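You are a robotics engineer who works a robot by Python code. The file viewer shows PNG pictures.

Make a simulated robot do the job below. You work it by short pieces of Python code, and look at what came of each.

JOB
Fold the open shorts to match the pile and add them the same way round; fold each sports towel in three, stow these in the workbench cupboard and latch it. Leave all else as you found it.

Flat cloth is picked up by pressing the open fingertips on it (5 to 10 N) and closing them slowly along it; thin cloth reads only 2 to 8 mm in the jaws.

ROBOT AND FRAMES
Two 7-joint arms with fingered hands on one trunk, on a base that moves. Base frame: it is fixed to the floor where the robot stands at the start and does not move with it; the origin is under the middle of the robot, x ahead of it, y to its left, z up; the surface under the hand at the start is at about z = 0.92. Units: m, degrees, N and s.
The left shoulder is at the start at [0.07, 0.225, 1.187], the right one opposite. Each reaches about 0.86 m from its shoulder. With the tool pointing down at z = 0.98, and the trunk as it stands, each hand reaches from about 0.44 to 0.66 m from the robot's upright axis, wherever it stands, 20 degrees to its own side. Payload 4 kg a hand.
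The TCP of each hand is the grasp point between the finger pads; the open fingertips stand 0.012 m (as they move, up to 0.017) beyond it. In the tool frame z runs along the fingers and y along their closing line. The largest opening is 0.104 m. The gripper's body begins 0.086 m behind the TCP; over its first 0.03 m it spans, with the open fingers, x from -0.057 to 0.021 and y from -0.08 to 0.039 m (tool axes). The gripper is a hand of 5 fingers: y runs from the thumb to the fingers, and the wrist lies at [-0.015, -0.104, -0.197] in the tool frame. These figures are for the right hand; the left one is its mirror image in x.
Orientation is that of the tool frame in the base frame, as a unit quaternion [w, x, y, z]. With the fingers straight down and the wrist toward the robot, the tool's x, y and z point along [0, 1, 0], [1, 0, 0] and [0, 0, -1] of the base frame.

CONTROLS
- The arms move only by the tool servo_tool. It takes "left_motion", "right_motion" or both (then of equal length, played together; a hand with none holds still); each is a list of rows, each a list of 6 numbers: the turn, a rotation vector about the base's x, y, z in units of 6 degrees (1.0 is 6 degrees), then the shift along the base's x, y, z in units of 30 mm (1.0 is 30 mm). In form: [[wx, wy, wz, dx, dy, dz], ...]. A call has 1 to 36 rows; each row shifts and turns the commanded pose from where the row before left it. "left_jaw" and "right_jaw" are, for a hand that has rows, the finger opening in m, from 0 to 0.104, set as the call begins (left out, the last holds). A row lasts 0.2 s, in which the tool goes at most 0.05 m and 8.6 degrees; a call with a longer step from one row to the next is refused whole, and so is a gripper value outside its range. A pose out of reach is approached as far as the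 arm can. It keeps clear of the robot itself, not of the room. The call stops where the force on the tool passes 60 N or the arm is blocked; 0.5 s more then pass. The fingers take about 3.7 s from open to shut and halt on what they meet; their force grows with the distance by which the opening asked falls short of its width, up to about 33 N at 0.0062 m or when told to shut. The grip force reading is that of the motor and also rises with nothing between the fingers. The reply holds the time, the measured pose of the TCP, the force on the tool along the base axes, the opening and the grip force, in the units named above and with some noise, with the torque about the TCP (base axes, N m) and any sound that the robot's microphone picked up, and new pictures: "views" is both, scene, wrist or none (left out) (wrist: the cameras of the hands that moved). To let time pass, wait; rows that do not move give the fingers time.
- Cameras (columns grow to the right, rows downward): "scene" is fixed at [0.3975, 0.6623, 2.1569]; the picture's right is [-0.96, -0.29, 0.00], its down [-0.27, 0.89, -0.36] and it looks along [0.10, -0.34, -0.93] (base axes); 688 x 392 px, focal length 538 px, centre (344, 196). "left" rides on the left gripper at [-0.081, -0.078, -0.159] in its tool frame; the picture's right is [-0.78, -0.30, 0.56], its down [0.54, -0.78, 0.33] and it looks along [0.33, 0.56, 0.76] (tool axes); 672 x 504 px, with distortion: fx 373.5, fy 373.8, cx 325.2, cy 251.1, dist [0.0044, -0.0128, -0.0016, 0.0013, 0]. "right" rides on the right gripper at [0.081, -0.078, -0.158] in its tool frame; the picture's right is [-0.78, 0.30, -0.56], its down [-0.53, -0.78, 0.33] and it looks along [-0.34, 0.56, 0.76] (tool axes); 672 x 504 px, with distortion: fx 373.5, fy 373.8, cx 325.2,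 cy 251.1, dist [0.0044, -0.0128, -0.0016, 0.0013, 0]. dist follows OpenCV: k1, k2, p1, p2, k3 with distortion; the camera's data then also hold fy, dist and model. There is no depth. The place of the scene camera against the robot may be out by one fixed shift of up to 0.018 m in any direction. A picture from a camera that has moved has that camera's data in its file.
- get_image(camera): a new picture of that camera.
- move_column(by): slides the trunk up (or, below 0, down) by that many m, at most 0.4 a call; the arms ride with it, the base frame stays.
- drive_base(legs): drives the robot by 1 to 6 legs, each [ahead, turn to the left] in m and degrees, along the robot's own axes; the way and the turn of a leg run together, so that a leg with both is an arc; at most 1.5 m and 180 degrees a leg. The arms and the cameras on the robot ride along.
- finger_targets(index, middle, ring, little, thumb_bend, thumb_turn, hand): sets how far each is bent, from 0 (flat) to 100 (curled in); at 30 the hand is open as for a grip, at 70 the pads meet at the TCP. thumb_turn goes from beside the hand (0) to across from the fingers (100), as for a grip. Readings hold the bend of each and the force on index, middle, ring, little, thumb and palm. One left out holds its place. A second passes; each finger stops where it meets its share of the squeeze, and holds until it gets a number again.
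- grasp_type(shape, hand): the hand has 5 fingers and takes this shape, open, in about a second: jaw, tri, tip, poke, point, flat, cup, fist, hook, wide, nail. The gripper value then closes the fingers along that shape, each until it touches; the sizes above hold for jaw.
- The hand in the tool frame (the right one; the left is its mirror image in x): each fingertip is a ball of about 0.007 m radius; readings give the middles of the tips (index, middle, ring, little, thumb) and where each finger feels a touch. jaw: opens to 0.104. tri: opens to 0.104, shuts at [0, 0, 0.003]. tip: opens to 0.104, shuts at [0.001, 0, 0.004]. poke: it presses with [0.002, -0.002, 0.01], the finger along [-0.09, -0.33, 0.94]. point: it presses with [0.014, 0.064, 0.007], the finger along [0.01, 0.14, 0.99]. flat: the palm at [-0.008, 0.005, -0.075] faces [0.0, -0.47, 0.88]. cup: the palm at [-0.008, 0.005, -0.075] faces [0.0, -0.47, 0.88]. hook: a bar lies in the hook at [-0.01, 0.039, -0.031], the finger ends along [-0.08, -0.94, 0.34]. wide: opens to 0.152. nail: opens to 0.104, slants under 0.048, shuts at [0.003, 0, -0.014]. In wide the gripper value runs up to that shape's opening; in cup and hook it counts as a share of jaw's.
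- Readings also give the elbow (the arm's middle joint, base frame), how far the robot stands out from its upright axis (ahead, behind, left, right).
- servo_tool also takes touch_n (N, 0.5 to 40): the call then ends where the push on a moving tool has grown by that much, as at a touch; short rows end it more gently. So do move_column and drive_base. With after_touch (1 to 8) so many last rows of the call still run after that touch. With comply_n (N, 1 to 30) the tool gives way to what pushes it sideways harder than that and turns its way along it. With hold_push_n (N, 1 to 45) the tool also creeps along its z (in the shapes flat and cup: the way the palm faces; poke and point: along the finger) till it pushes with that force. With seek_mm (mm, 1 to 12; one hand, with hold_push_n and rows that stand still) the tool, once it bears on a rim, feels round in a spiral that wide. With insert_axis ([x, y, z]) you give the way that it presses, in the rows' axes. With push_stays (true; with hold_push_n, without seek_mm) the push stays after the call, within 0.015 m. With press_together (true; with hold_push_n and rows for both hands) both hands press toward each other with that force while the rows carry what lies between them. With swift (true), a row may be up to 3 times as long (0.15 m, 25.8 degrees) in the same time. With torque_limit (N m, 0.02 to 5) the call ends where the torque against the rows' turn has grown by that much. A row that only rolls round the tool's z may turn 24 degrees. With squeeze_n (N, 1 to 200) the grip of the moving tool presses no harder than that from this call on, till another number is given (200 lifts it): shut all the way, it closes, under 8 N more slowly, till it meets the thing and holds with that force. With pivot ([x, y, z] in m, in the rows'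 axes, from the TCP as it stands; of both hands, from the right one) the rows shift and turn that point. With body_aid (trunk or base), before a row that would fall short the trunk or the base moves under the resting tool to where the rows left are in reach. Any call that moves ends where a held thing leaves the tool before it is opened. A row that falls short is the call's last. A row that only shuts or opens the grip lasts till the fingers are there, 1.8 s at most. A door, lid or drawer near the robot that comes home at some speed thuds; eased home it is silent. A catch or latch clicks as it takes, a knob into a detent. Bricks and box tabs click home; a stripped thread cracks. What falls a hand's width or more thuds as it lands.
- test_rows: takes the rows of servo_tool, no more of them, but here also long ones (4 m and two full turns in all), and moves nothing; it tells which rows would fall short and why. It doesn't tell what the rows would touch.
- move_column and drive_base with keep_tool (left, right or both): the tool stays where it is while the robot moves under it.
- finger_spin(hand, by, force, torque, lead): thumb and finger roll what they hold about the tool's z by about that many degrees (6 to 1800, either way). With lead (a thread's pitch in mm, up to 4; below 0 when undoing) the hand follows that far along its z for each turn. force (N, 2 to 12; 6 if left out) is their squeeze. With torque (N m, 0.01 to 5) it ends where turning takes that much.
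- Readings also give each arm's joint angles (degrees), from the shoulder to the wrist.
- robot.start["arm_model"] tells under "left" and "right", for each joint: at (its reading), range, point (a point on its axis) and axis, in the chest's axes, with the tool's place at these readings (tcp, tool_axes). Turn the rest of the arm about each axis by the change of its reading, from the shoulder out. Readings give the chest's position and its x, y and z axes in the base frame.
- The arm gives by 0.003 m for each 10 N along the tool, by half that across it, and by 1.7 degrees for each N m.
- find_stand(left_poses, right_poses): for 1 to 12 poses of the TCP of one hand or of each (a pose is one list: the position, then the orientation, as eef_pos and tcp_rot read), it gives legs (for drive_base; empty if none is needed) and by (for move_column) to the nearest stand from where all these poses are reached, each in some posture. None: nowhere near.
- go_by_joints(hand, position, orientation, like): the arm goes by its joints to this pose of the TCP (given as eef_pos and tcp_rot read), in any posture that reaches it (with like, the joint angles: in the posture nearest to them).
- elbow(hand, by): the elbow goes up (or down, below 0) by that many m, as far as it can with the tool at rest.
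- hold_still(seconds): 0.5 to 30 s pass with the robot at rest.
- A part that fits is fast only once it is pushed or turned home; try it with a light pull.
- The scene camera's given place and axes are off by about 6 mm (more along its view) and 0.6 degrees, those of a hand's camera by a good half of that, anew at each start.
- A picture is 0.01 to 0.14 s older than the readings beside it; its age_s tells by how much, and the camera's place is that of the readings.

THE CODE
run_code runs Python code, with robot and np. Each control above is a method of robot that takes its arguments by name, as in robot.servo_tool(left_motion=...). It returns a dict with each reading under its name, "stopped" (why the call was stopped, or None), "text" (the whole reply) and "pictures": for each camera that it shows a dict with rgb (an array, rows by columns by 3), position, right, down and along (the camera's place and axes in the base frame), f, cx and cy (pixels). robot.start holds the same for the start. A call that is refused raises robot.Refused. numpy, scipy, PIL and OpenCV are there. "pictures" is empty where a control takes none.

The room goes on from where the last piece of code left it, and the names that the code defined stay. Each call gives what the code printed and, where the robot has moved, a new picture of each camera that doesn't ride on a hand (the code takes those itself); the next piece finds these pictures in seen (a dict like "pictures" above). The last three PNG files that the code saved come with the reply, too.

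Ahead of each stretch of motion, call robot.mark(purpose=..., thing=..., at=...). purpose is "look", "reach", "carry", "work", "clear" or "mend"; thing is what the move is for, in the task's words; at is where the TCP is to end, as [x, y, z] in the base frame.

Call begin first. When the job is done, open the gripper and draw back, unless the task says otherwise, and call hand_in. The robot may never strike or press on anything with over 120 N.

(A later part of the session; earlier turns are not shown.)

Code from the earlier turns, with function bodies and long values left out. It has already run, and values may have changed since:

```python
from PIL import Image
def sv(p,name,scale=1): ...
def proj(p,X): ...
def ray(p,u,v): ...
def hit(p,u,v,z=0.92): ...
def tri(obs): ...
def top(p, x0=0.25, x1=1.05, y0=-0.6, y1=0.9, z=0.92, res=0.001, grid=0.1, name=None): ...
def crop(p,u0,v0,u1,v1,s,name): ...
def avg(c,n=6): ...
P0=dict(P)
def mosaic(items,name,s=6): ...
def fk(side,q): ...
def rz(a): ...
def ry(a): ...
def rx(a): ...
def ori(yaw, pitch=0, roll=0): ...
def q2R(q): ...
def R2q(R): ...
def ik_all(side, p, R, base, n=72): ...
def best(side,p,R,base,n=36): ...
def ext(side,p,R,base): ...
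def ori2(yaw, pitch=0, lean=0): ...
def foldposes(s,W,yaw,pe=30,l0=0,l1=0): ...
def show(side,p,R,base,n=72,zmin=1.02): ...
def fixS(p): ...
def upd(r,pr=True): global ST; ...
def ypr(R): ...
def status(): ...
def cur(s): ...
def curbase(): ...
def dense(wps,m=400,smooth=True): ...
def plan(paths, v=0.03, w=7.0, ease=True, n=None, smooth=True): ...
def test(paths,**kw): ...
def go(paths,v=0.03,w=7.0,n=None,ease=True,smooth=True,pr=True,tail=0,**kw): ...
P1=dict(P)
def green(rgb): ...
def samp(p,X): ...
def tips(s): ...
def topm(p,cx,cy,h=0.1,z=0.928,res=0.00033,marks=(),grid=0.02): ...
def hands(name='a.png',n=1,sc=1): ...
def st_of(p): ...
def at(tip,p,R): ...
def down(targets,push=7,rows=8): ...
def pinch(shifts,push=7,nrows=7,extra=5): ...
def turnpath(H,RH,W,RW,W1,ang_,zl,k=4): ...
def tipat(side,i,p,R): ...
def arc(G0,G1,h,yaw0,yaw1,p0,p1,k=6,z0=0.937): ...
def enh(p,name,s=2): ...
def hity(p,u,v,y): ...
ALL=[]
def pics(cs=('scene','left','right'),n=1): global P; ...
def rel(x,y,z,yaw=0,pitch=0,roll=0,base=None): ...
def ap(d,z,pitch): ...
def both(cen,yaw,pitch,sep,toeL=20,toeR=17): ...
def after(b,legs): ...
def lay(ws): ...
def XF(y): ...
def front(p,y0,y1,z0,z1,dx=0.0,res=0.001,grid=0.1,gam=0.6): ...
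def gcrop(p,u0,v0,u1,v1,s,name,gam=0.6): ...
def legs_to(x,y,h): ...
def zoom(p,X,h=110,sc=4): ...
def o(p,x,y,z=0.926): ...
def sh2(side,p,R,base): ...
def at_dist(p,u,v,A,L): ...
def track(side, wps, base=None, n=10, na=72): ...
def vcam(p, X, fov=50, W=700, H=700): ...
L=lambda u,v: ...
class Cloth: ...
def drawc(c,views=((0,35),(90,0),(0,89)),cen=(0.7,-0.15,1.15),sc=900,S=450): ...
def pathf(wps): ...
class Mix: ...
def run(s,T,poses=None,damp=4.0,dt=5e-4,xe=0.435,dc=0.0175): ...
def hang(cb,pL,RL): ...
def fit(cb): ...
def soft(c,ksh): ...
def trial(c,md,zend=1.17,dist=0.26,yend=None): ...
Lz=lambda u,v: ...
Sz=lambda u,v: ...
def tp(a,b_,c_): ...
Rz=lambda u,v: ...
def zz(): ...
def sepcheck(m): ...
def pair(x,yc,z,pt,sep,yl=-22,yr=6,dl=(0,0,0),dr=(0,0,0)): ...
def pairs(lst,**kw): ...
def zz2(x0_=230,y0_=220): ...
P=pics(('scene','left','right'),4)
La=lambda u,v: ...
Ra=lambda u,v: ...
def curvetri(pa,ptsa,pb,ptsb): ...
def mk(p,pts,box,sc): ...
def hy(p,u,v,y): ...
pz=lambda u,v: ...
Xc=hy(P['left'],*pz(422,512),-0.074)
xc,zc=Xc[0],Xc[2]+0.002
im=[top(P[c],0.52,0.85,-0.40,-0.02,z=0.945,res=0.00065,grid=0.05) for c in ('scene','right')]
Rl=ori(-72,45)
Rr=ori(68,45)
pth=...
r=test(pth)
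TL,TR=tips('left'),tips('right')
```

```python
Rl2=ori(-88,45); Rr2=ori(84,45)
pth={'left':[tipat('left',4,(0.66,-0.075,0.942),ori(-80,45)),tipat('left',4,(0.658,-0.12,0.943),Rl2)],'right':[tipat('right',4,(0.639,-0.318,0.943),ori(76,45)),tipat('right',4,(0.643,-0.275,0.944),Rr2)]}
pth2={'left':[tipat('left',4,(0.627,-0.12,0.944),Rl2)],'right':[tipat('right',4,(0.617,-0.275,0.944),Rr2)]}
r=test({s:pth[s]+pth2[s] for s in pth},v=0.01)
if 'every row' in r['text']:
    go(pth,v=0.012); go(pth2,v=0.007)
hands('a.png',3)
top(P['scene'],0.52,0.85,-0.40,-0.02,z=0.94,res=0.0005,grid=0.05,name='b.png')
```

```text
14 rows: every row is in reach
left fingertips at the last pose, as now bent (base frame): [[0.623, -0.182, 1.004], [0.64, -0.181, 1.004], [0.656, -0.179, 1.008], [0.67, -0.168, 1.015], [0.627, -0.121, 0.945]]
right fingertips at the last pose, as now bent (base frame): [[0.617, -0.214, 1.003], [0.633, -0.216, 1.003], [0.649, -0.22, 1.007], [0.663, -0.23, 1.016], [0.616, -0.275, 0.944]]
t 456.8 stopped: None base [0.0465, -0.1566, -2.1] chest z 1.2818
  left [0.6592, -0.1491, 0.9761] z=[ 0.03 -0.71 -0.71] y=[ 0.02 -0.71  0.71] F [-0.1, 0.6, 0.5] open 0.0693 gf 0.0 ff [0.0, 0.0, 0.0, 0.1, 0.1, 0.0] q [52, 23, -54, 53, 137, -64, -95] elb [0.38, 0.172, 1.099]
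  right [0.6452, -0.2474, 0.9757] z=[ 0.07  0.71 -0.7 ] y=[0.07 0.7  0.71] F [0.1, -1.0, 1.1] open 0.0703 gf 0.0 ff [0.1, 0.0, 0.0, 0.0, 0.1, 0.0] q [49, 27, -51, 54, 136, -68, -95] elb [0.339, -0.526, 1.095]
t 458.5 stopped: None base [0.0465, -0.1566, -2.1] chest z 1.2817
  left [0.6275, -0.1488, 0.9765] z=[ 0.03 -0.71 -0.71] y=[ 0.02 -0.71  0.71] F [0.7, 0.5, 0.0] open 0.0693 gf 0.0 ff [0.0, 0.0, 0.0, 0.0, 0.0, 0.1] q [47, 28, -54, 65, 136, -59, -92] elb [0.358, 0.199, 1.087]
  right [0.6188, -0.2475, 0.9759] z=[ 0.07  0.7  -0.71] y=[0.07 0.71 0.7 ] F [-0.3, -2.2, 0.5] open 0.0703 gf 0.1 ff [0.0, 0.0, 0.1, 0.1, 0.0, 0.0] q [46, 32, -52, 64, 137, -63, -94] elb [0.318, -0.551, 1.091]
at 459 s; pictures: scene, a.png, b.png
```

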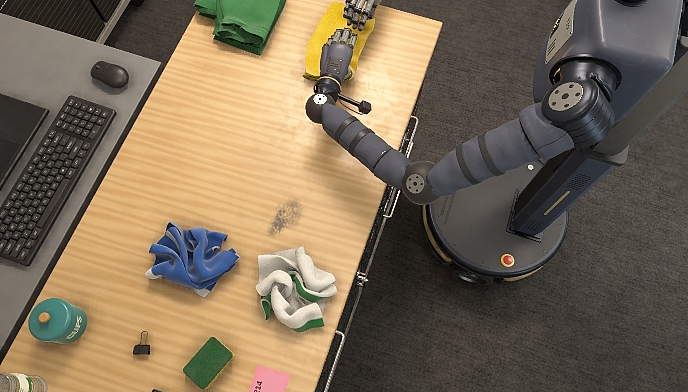

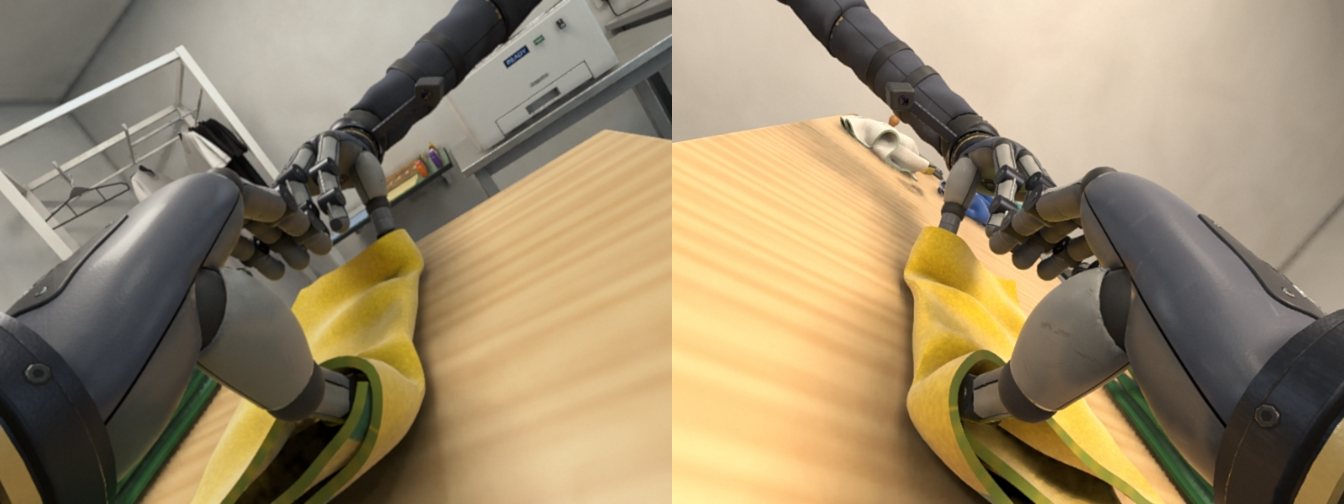

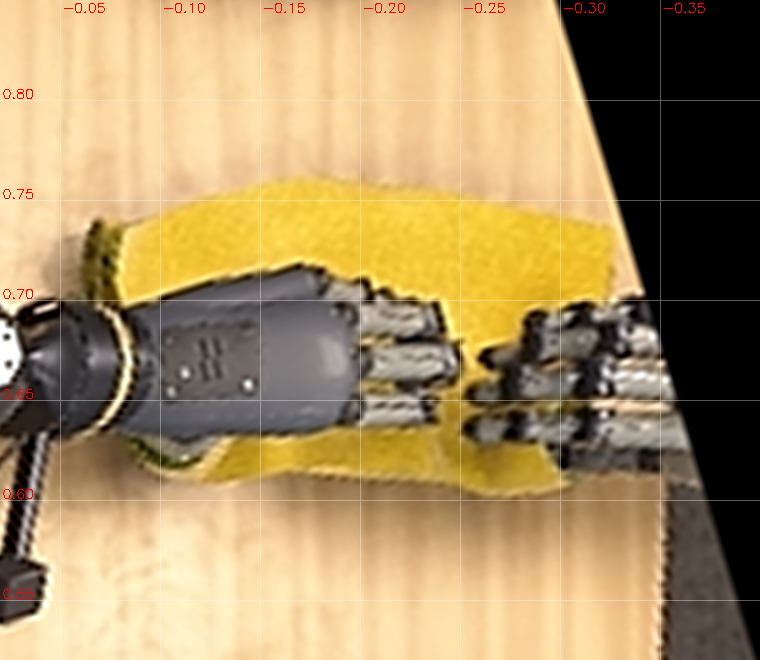

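```python
robot.mark(purpose='clear',thing='yellow sports towel',at=[0.60,-0.40,1.12])
pth={'left':[tipat('left',4,(0.632,-0.085,0.944),Rl2),tipat('left',4,(0.632,-0.035,0.95),Rl2)],'right':[tipat('right',4,(0.622,-0.31,0.944),Rr2),tipat('right',4,(0.62,-0.36,0.95),Rr2)]}
go(pth,v=0.012,pr=False)
pth={'left':[((0.62,-0.01,1.04),ori(-65,32)),((0.57,0.03,1.12),ori(-30,10))],'right':[((0.61,-0.37,1.04),ori(62,32)),((0.55,-0.38,1.12),ori(25,10))]}
r=test(pth)
if 'every row' in r['text']: go(pth,left_jaw=0.05,right_jaw=0.05)
hands('a.png',3)
im=[top(P[c],0.52,0.85,-0.40,-0.02,z=0.94,res=0.00065,grid=0.05) for c in ('scene','left','right')]
Image.fromarray(np.hstack(im)).save('b.png')
```

```text
12 rows: every row is in reach
left fingertips at the last pose, as now bent (base frame): [[0.603, 0.004, 1.123], [0.612, 0.018, 1.123], [0.62, 0.032, 1.127], [0.624, 0.047, 1.139], [0.534, 0.051, 1.109]]
right fingertips at the last pose, as now bent (base frame): [[0.585, -0.357, 1.123], [0.592, -0.372, 1.123], [0.599, -0.386, 1.128], [0.604, -0.401, 1.141], [0.511, -0.398, 1.11]]
t 464.0 stopped: None base [0.0464, -0.1566, -2.1] chest z 1.2819
  left [0.5701, 0.0301, 1.1202] z=[ 0.15 -0.09 -0.98] y=[ 0.85 -0.5   0.17] F [0.0, 0.7, -2.6] open 0.0498 gf 0.2 ff [0.0, 0.1, 0.0, 0.0, 0.1, 0.1] q [79, 68, -75, 124, 66, -55, 33] elb [0.277, 0.361, 1.261]
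  right [0.5495, -0.3805, 1.1202] z=[ 0.16  0.07 -0.98] y=[0.9  0.41 0.17] F [0.6, -0.9, 0.4] open 0.0495 gf 0.2 ff [0.0, 0.0, 0.1, 0.0, 0.0, 0.0] q [76, 68, -71, 125, 64, -58, 35] elb [0.233, -0.687, 1.254]
at 464 s; pictures: scene, a.png, b.png
```

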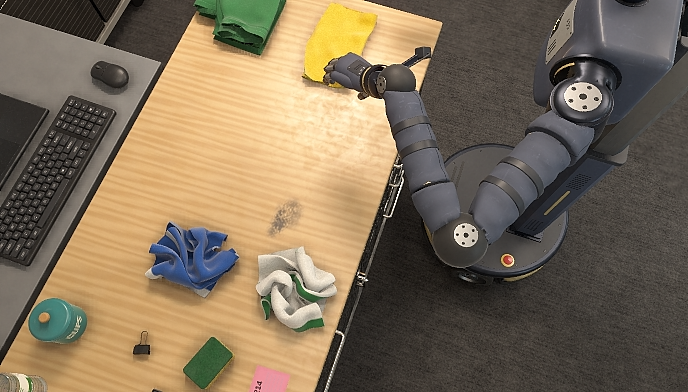

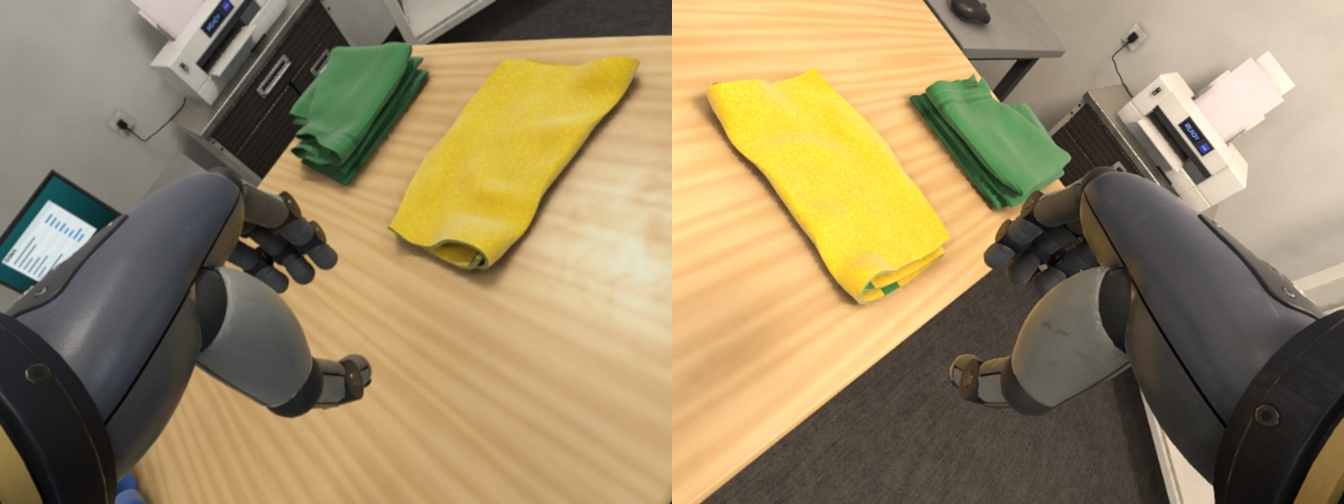

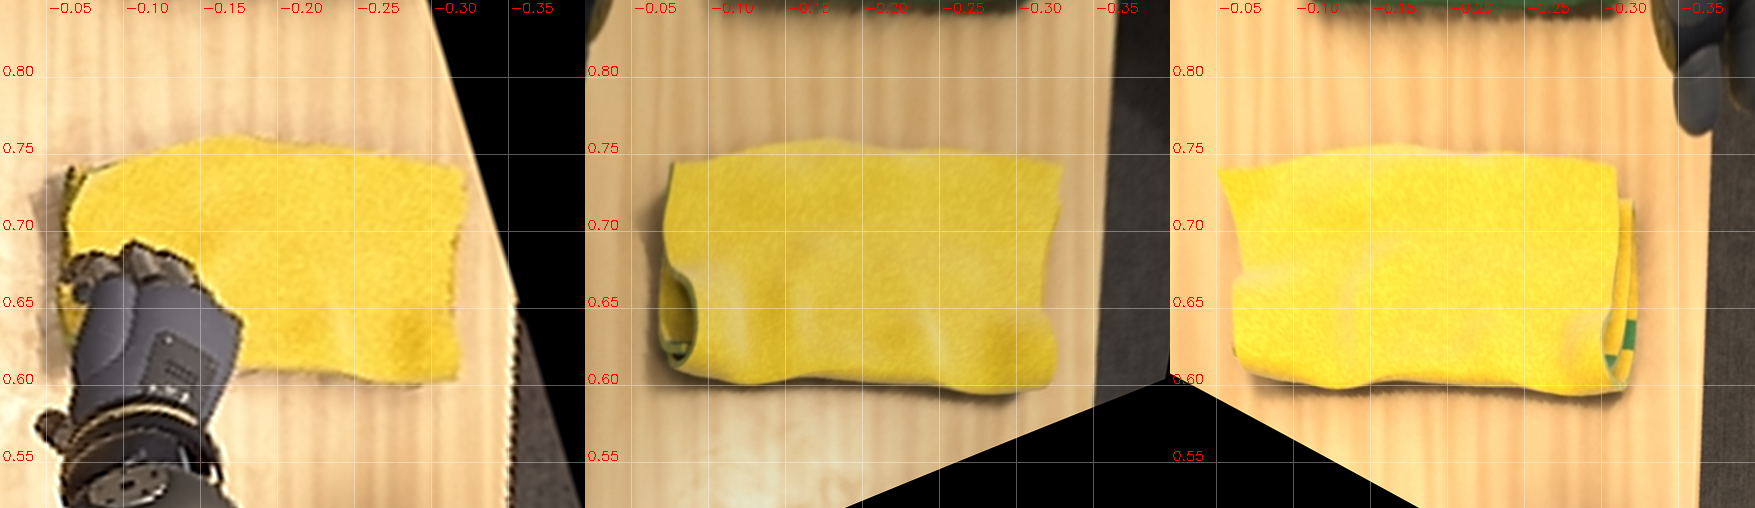

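```python
P=pics(('scene',),6)
c=np.array([0.59,0.47,0.95]); lst=[]
for i,(cn,p) in enumerate(ALL):
    uv=proj(p,c)
    if np.isfinite(uv).all() and 40<uv[0]<632 and 40<uv[1]<464: lst.append((np.linalg.norm(p['position']-c).round(2),i,cn,p['position'].round(2),uv.round()))
for x in sorted(lst,key=lambda x:x[0])[:10]: print(x)
print(P1['left']['position'],P0['left']['position'])
im=[top(P['scene'],0.45,0.98,0.33,0.62,z=0.935,res=0.0005,grid=0.05),top(P1['left'],0.45,0.98,0.33,0.62,z=0.935,res=0.0005,grid=0.05),top(P0['left'],0.45,0.98,0.33,0.62,z=0.935,res=0.0005,grid=0.05)]
Image.fromarray(np.hstack(im)).save('a.png')
```

```text
(np.float64(0.39), 2, 'left', array([0.44, 0.41, 1.3 ]), array([476., 240.]))
(np.float64(0.39), 4, 'left', array([0.43, 0.41, 1.3 ]), array([476., 239.]))
(np.float64(0.46), 0, 'left', array([0.43, 0.23, 1.3 ]), array([293., 352.]))
(np.float64(0.5), 25, 'left', array([0.75, 0.01, 1.06]), array([229., 173.]))
(np.float64(0.5), 26, 'right', array([0.8 , 0.03, 1.06]), array([337.,  88.]))
(np.float64(0.53), 23, 'left', array([ 0.74, -0.01,  1.11]), array([257., 189.]))
(np.float64(0.53), 24, 'right', array([0.81, 0.01, 1.11]), array([317., 110.]))
(np.float64(0.54), 27, 'left', array([ 0.76, -0.  ,  1.16]), array([283., 209.]))
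(np.float64(0.55), 28, 'right', array([0.8 , 0.01, 1.16]), array([305., 143.]))
(np.float64(0.61), 37, 'left', array([0.2 , 0.13, 1.26]), array([164., 431.]))
[0.4363 0.4112 1.3014] [0.4269 0.2312 1.3026]
at 464 s; pictures: a.png
```

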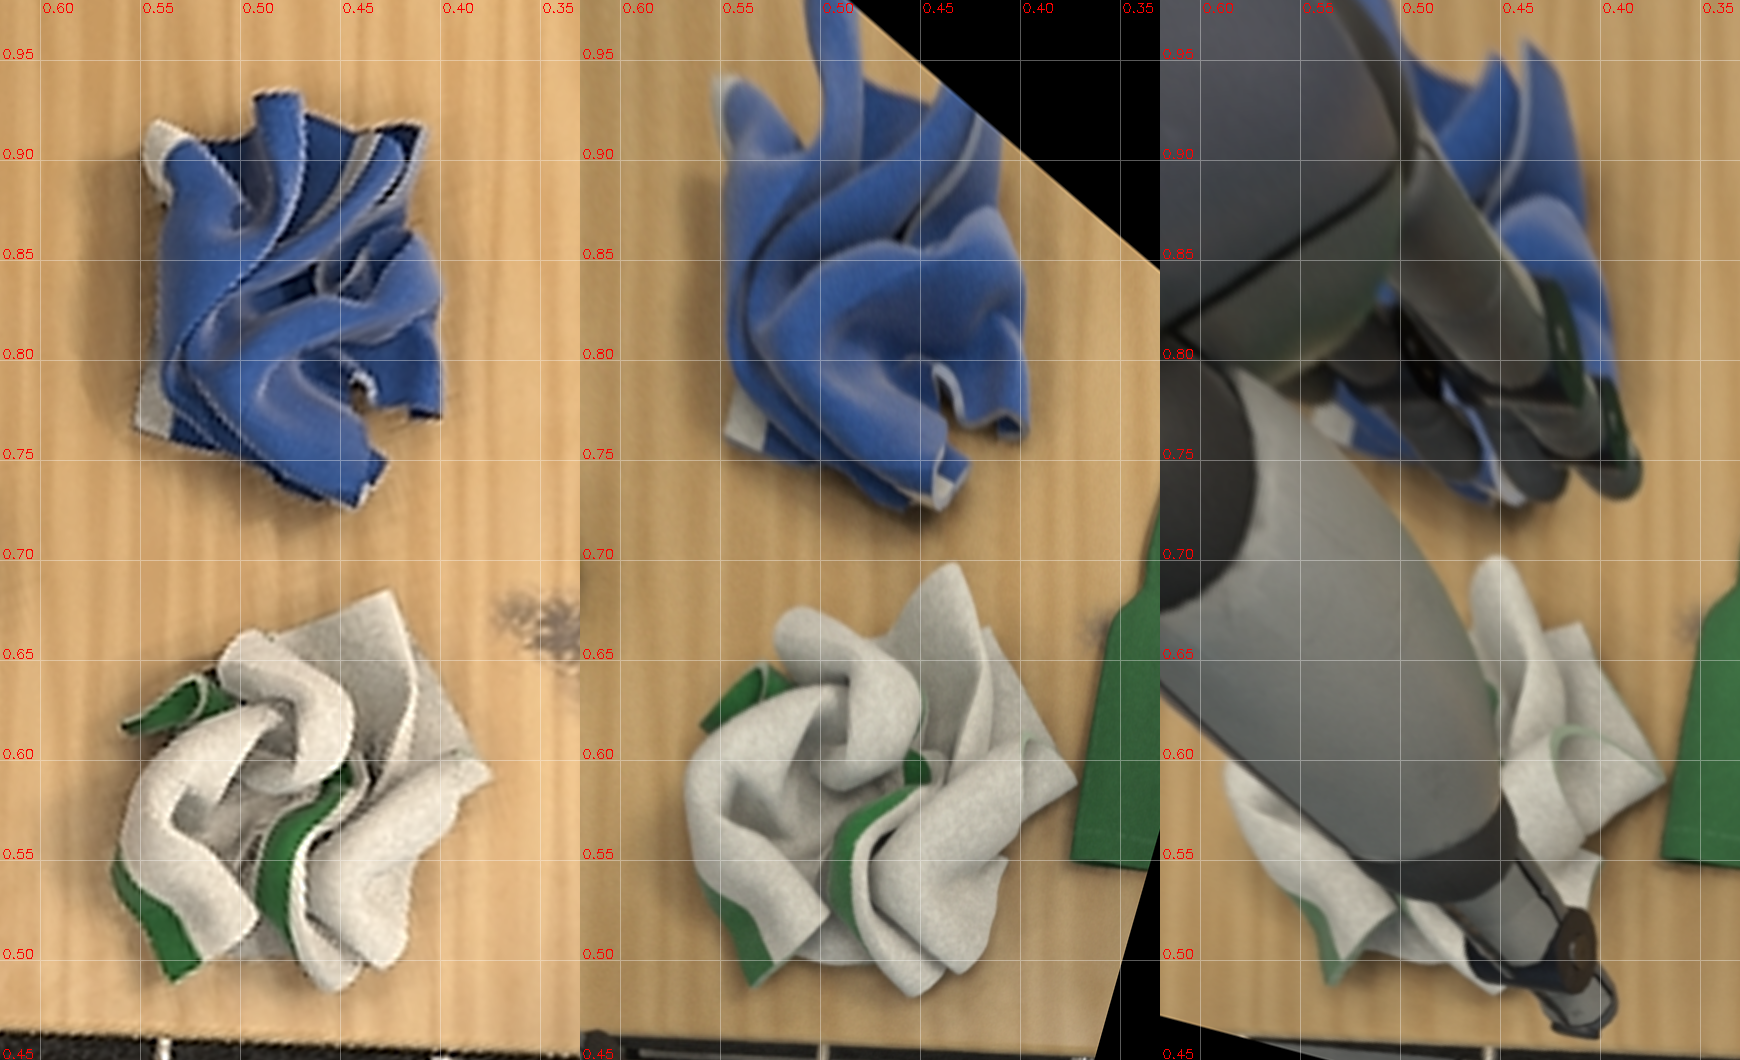

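```python
def zc(p,X,rad,S=560):
    V=vcam(p,X,2*np.degrees(np.arctan(rad/np.linalg.norm(p['position']-X))),S,S); return V
cw=np.array([0.58,0.47,0.95])
Vs=[zc(p,cw,0.14) for p in (P1['left'],P0['left'],P['scene'],ALL[25][1],ALL[26][1],ALL[37][1])]
Image.fromarray(np.vstack([np.hstack([v['rgb'] for v in Vs[:3]]),np.hstack([v['rgb'] for v in Vs[3:]])])).save('a.png')
```

```text
at 464 s; pictures: a.png
```

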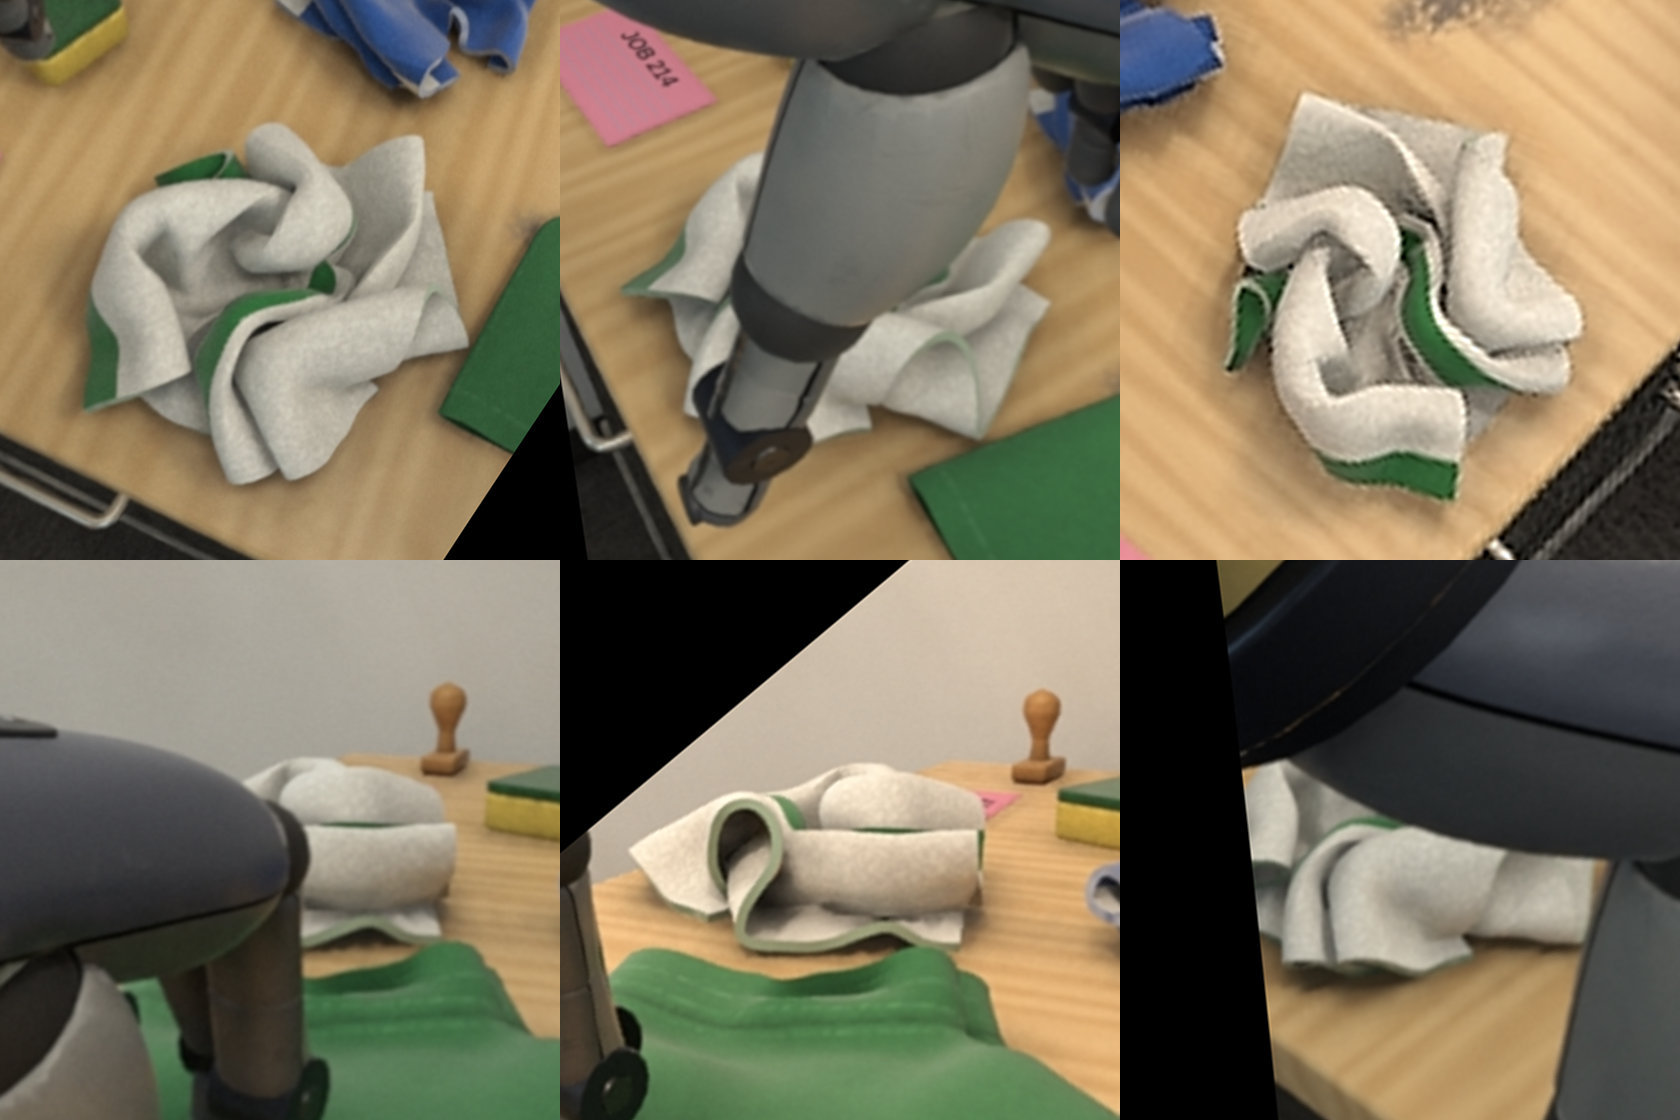

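```python
V=Vs
print('A',tri([(V[0],84,410),(V[1],62,291),(V[2],335,499)]))
print('A stripe in',tri([(V[0],114,401),(V[1],88,294),(V[2],337,462)]))
print('A fold',tri([(V[0],190,370),(V[1],157,301),(V[2],340,395)]))
print('B',tri([(V[0],157,182),(V[2],109,371)]))
print('C',tri([(V[0],430,192),(V[1],490,302),(V[4],401,385)]))
print('D',tri([(V[0],377,387),(V[1],311,430),(V[5],353,398)]))
print('arch foot',tri([(V[0],468,346),(V[1],419,438),(V[4],190,387)]))
Vz=[zc(p,np.array([0.55,0.54,0.94]),0.085,600) for p in (P1['left'],P0['left'],P['scene'])]
Image.fromarray(np.hstack([v['rgb'] for v in Vz])).save('a.png')
```

```text
A (array([0.48731019, 0.53367328, 0.93642896]), [0.00120578280854837, 0.0003074850149831596, 0.0009010128528418721])
A stripe in (array([0.4968862 , 0.52016373, 0.94219276]), [0.002317638172680668, 0.0001617768623613812, 0.002258354248171196])
A fold (array([0.52113209, 0.49321225, 0.94723737]), [0.0006795353800342402, 0.0015919049001247298, 0.0017668828504244446])
B (array([0.61649651, 0.55893963, 0.93224116]), [3.5587495193578935e-05, 3.5587495193651665e-05])
C (array([0.66923288, 0.41332611, 0.92819424]), [0.0032250741584072713, 0.0037410761427592795, 0.005225375804635336])
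D (array([0.5561783 , 0.40477702, 0.92164921]), [0.0019614947316793766, 0.00109488138887051, 0.00219701980674222])
arch foot (array([0.59089394, 0.36948467, 0.92789555]), [0.0012029510866180216, 0.0021406106930992774, 0.002983405943574065])
at 464 s; pictures: a.png
```

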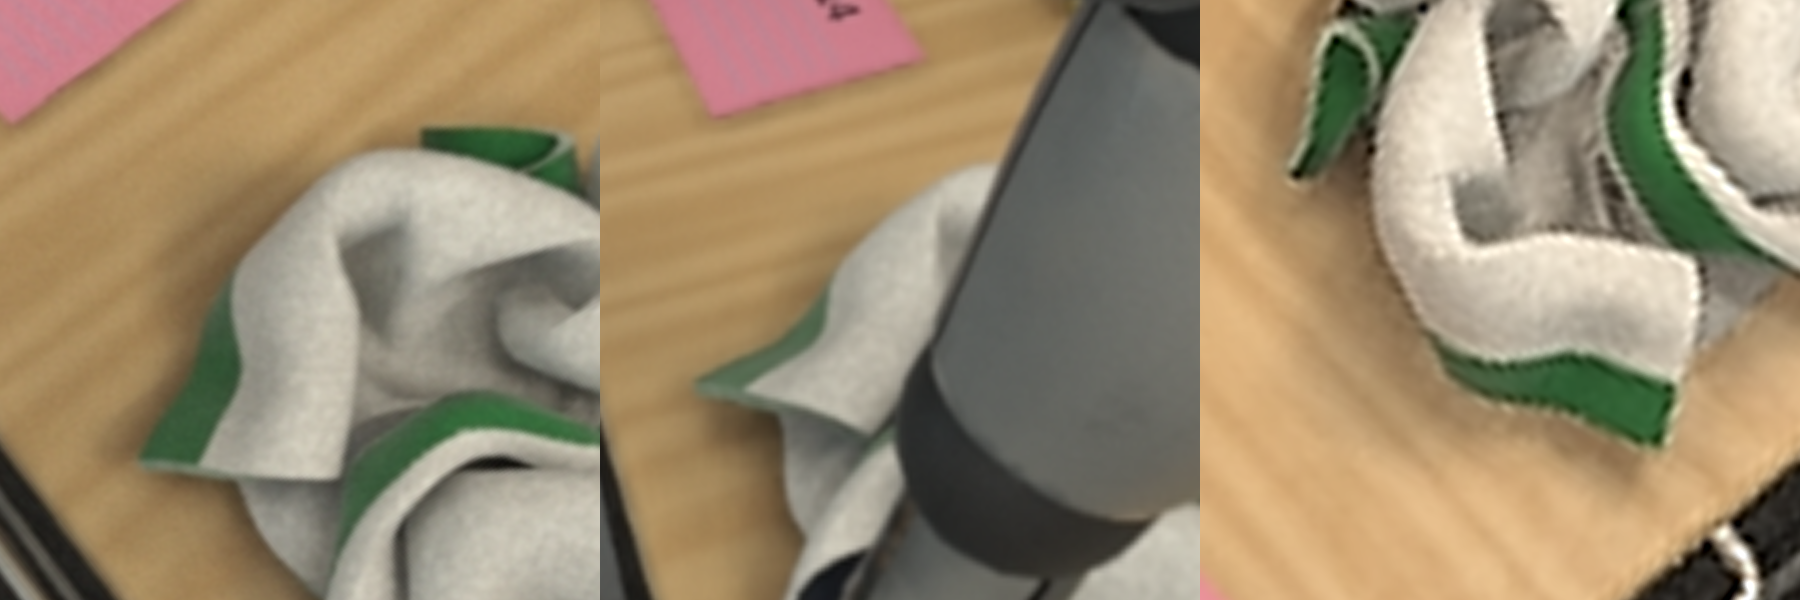

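```python
def best(side,p,R,base,ymax=0.84):
    r=[x for x in ik_all(side,np.array(p,float),R,base,48) if x[2][2]>1.0 and x[1][5]<0 and x[2][1]<ymax and x[1][2]>-120]
    return max(r,key=lambda x:x[0]) if r else None
res=[]
for bx in (-0.02,0.06,0.12):
  for by in (0.25,0.35,0.45,0.55):
    for h in (-15,0,15,30):
        b_=(bx,by,h,1.28)
        a=best('right',(0.50,0.53,0.945),ori(0,25),b_); l=best('left',(0.62,0.56,0.94),ori(-80,10),b_)
        if a and l: res.append((min(a[0],l[0]),b_,round(a[0]),a[1].round().astype(int).tolist(),a[2].round(2),round(l[0]),l[2].round(2)))
for x in sorted(res,key=lambda x:-x[0])[:12]: print(x[1:])
Image.fromarray(np.hstack([P1['left']['rgb'],ALL[25][1]['rgb']])).save('a.png')
```

```text
((-0.02, 0.55, -15, 1.28), 32, [52, 9, -89, 101, -8, -79, 81], array([0.23, 0.22, 1.08]), 41, array([0.34, 0.83, 1.06]))
((-0.02, 0.55, 0, 1.28), 31, [34, 21, -69, 113, -19, -84, 72], array([0.23, 0.22, 1.02]), 37, array([0.33, 0.84, 1.12]))
((0.06, 0.55, -15, 1.28), 29, [35, 11, -82, 115, -22, -86, 70], array([0.24, 0.22, 1.01]), 33, array([0.35, 0.83, 1.01]))
((-0.02, 0.45, 0, 1.28), 27, [36, 4, -71, 99, -24, -87, 71], array([0.25, 0.22, 1.01]), 50, array([0.32, 0.81, 1.15]))
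((0.06, 0.55, 0, 1.28), 20, [27, 22, -74, 124, -27, -93, 72], array([0.28, 0.22, 1.01]), 33, array([0.34, 0.82, 1.03]))
((0.06, 0.45, -15, 1.28), 17, [37, -6, -88, 100, -23, -91, 75], array([0.27, 0.21, 1.02]), 42, array([0.34, 0.84, 1.06]))
((0.12, 0.45, -15, 1.28), 17, [32, -5, -93, 108, -29, -98, 75], array([0.31, 0.21, 1.  ]), 35, array([0.35, 0.83, 1.02]))
((0.06, 0.45, 0, 1.28), 16, [35, 6, -82, 110, -26, -99, 77], array([0.32, 0.21, 1.01]), 42, array([0.33, 0.83, 1.07]))
((-0.02, 0.45, -15, 1.28), 15, [53, -8, -92, 87, -8, -82, 84], array([0.26, 0.21, 1.08]), 52, array([0.33, 0.83, 1.12]))
((0.12, 0.55, 0, 1.28), 13, [29, 23, -86, 130, -32, -102, 78], array([0.34, 0.21, 1.01]), 33, array([0.36, 0.84, 1.  ]))
((-0.02, 0.35, 0, 1.28), 12, [54, -11, -90, 80, -8, -91, 90], array([0.31, 0.2 , 1.09]), 46, array([0.31, 0.75, 1.17]))
((0.06, 0.35, 0, 1.28), 12, [44, -11, -90, 91, -19, -101, 86], array([0.35, 0.21, 1.05]), 53, array([0.32, 0.81, 1.15]))
at 464 s; pictures: a.png
```

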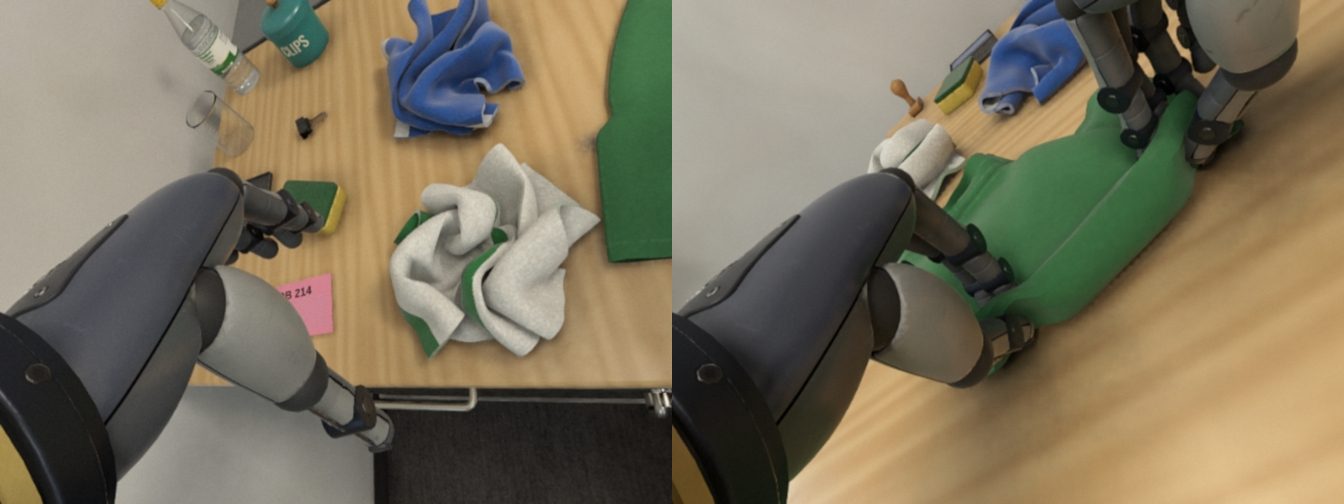

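```python
cb=np.array([0.83,0.47,0.95]); lst=[]
for i,(cn,p) in enumerate(ALL):
    uv=proj(p,cb)
    if np.isfinite(uv).all() and 20<uv[0]<652 and 20<uv[1]<484: lst.append((float(np.linalg.norm(p['position']-cb).round(2)),i,cn,p['position'].round(2),uv.round()))
lst.sort(key=lambda x:x[0]); print([(x[0],x[1]) for x in lst])
ps=[P1['left'],P['scene'],P0['left']]+[ALL[i][1] for i in (25,26,27,28)]+[P0['right'],P1['right']]
Vs=[zc(p,cb,0.13,540) for p in ps]
Image.fromarray(np.vstack([np.hstack([v['rgb'] for v in Vs[k:k+3]]) for k in (0,3,6)])).save('a.png')
```

```text
[(0.46, 26), (0.48, 25), (0.49, 24), (0.5, 28), (0.51, 16), (0.51, 23), (0.52, 27), (0.53, 2), (0.53, 4), (0.57, 74), (0.59, 0), (0.77, 29), (0.78, 30), (0.78, 37), (0.87, 22), (0.9, 31), (0.91, 32), (0.93, 83), (0.96, 33), (0.97, 34), (0.98, 35), (0.98, 81), (0.99, 49), (1.01, 36), (1.01, 47)]
at 464 s; pictures: a.png
```

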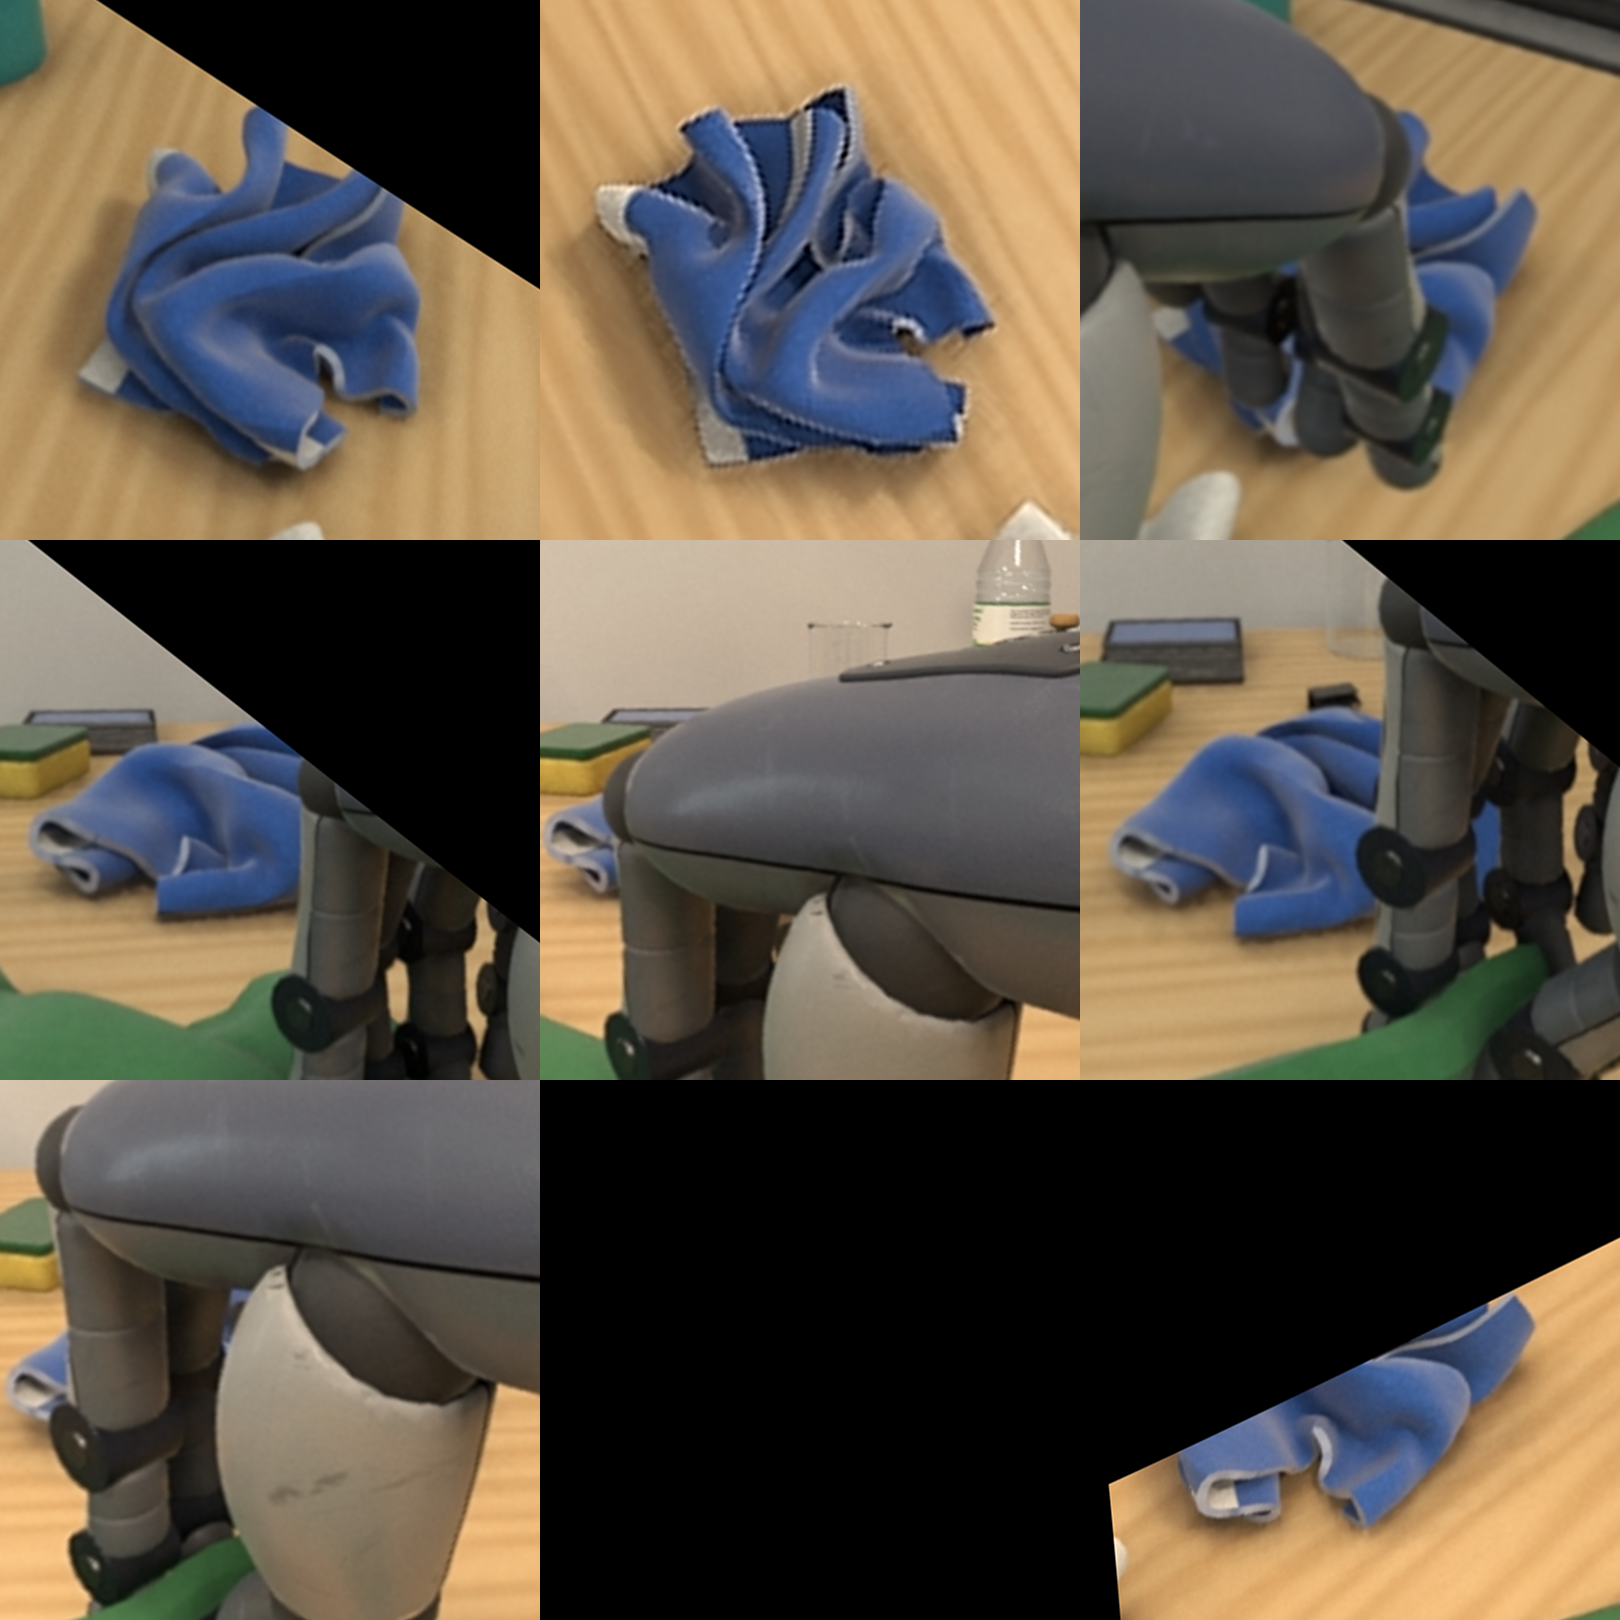

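```python
b=curbase(); tx,ty,th_=0.108,0.31,-22
a=np.degrees(np.arctan2(b[1]-ty,b[0]-tx)); d=np.hypot(tx-b[0],ty-b[1])
legs=[[0,round(a-b[2],1)],[-round(d,3),0],[0,round(th_-a,1)]]; print(legs,after(b,legs))
robot.mark(purpose='reach',thing='blue sports towel, far corner',at=[0.895,0.53,0.955])
upd(robot.drive_base(legs=legs))
hands('a.png',3)
```

```text
[[0, np.float64(-95.4)], [np.float64(-0.471), 0], [0, np.float64(75.5)]] (np.float64(0.1078778365356443), np.float64(0.3103705297070647), np.float64(-22.0), 1.2819)
t 474.6 stopped: None base [0.1042, 0.3081, -19.9] chest z 1.2819
  left [0.6588, 0.3241, 1.1199] z=[ 0.12 -0.13 -0.99] y=[ 0.66 -0.74  0.17] F [-0.9, 0.9, -1.4] open 0.0498 gf 0.1 ff [0.0, 0.1, 0.0, 0.0, 0.0, 0.0] q [79, 68, -75, 124, 66, -55, 33] elb [0.48, 0.729, 1.261]
  right [0.5139, -0.0608, 1.1199] z=[ 0.17  0.02 -0.98] y=[0.98 0.12 0.17] F [-0.4, -1.1, 1.5] open 0.0495 gf 0.2 ff [0.0, 0.0, 0.1, 0.0, 0.0, 0.0] q [76, 68, -70, 125, 64, -57, 34] elb [0.118, -0.255, 1.253]
at 475 s; pictures: scene, a.png
```

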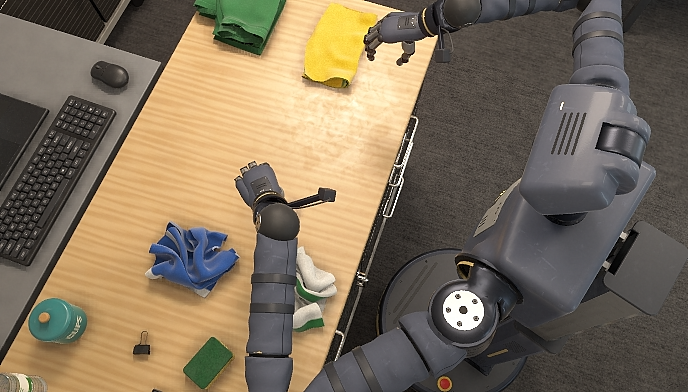

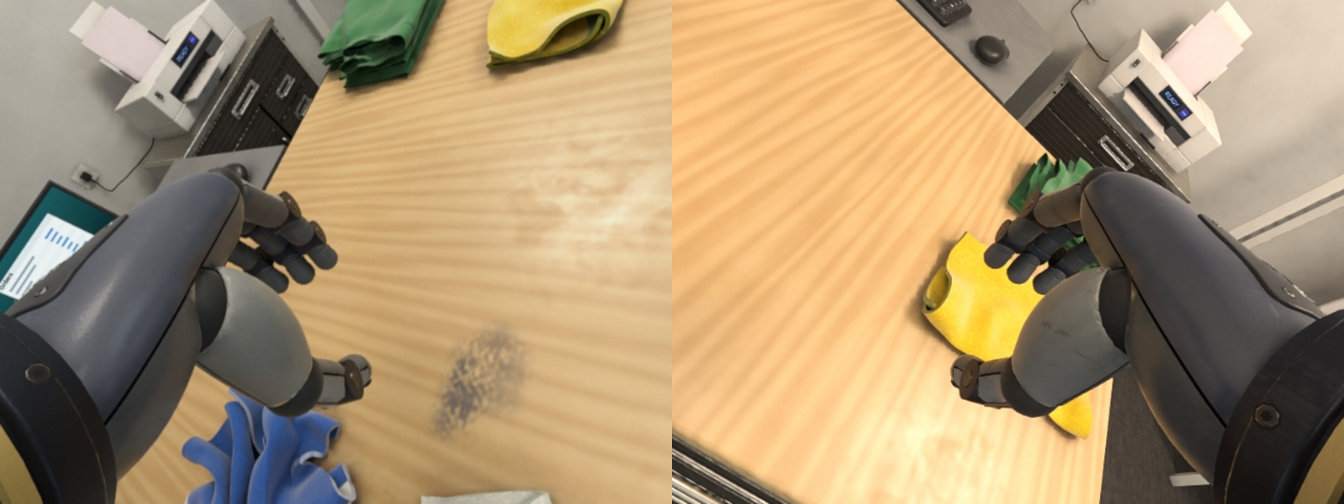

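```python
pth={'left':[((0.78,0.45,1.10),ori(-56,11)),((0.875,0.555,1.035),ori(-64,12))]}
r=test(pth); track('left',pth['left']+[((0.895,0.535,0.955),ori(-64,12))],n=3)
if 'every row' in r['text']: go(pth,left_jaw=0.045)
hands('a.png',4); Pb=dict(P)
Vs=[zc(p,np.array([0.89,0.53,0.955]),0.06,600) for p in (P['left'],P1['left'],ALL[-3][1] if False else P0['scene'])]
Image.fromarray(np.hstack([v['rgb'] for v in Vs])).save('b.png')
```

```text
14 rows: every row is in reach
left fingertips at the last pose, as now bent (base frame): [[0.883, 0.523, 1.038], [0.899, 0.53, 1.038], [0.913, 0.537, 1.042], [0.927, 0.545, 1.054], [0.861, 0.583, 1.025]]
   (array([0.78, 0.45, 1.1 ]), 52, [71, 73, -67, 92, 102, -50, -24], array([0.46, 0.75, 1.25]))
   (array([0.88, 0.56, 1.03]), 38, [69, 55, -59, 40, 118, -69, -72], array([0.52, 0.68, 1.22]))
   None
t 477.7 stopped: None base [0.1042, 0.3081, -19.9] chest z 1.2811
  left [0.875, 0.5543, 1.0349] z=[ 0.09 -0.19 -0.98] y=[ 0.43 -0.88  0.21] F [-0.3, 0.8, 1.5] open 0.0436 gf 0.1 ff [0.0, 0.1, 0.1, 0.0, 0.0, 0.1] q [71, 56, -65, 40, 123, -68, -73] elb [0.516, 0.679, 1.224]
  right [0.5138, -0.061, 1.1198] z=[ 0.17  0.02 -0.98] y=[0.98 0.12 0.17] F [-0.5, -0.5, 1.9] open 0.0495 gf 0.0 ff [0.0, 0.1, 0.0, 0.1, 0.0, 0.0] q [76, 68, -70, 125, 64, -58, 34] elb [0.119, -0.255, 1.253]
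at 478 s; pictures: scene, a.png, b.png
```

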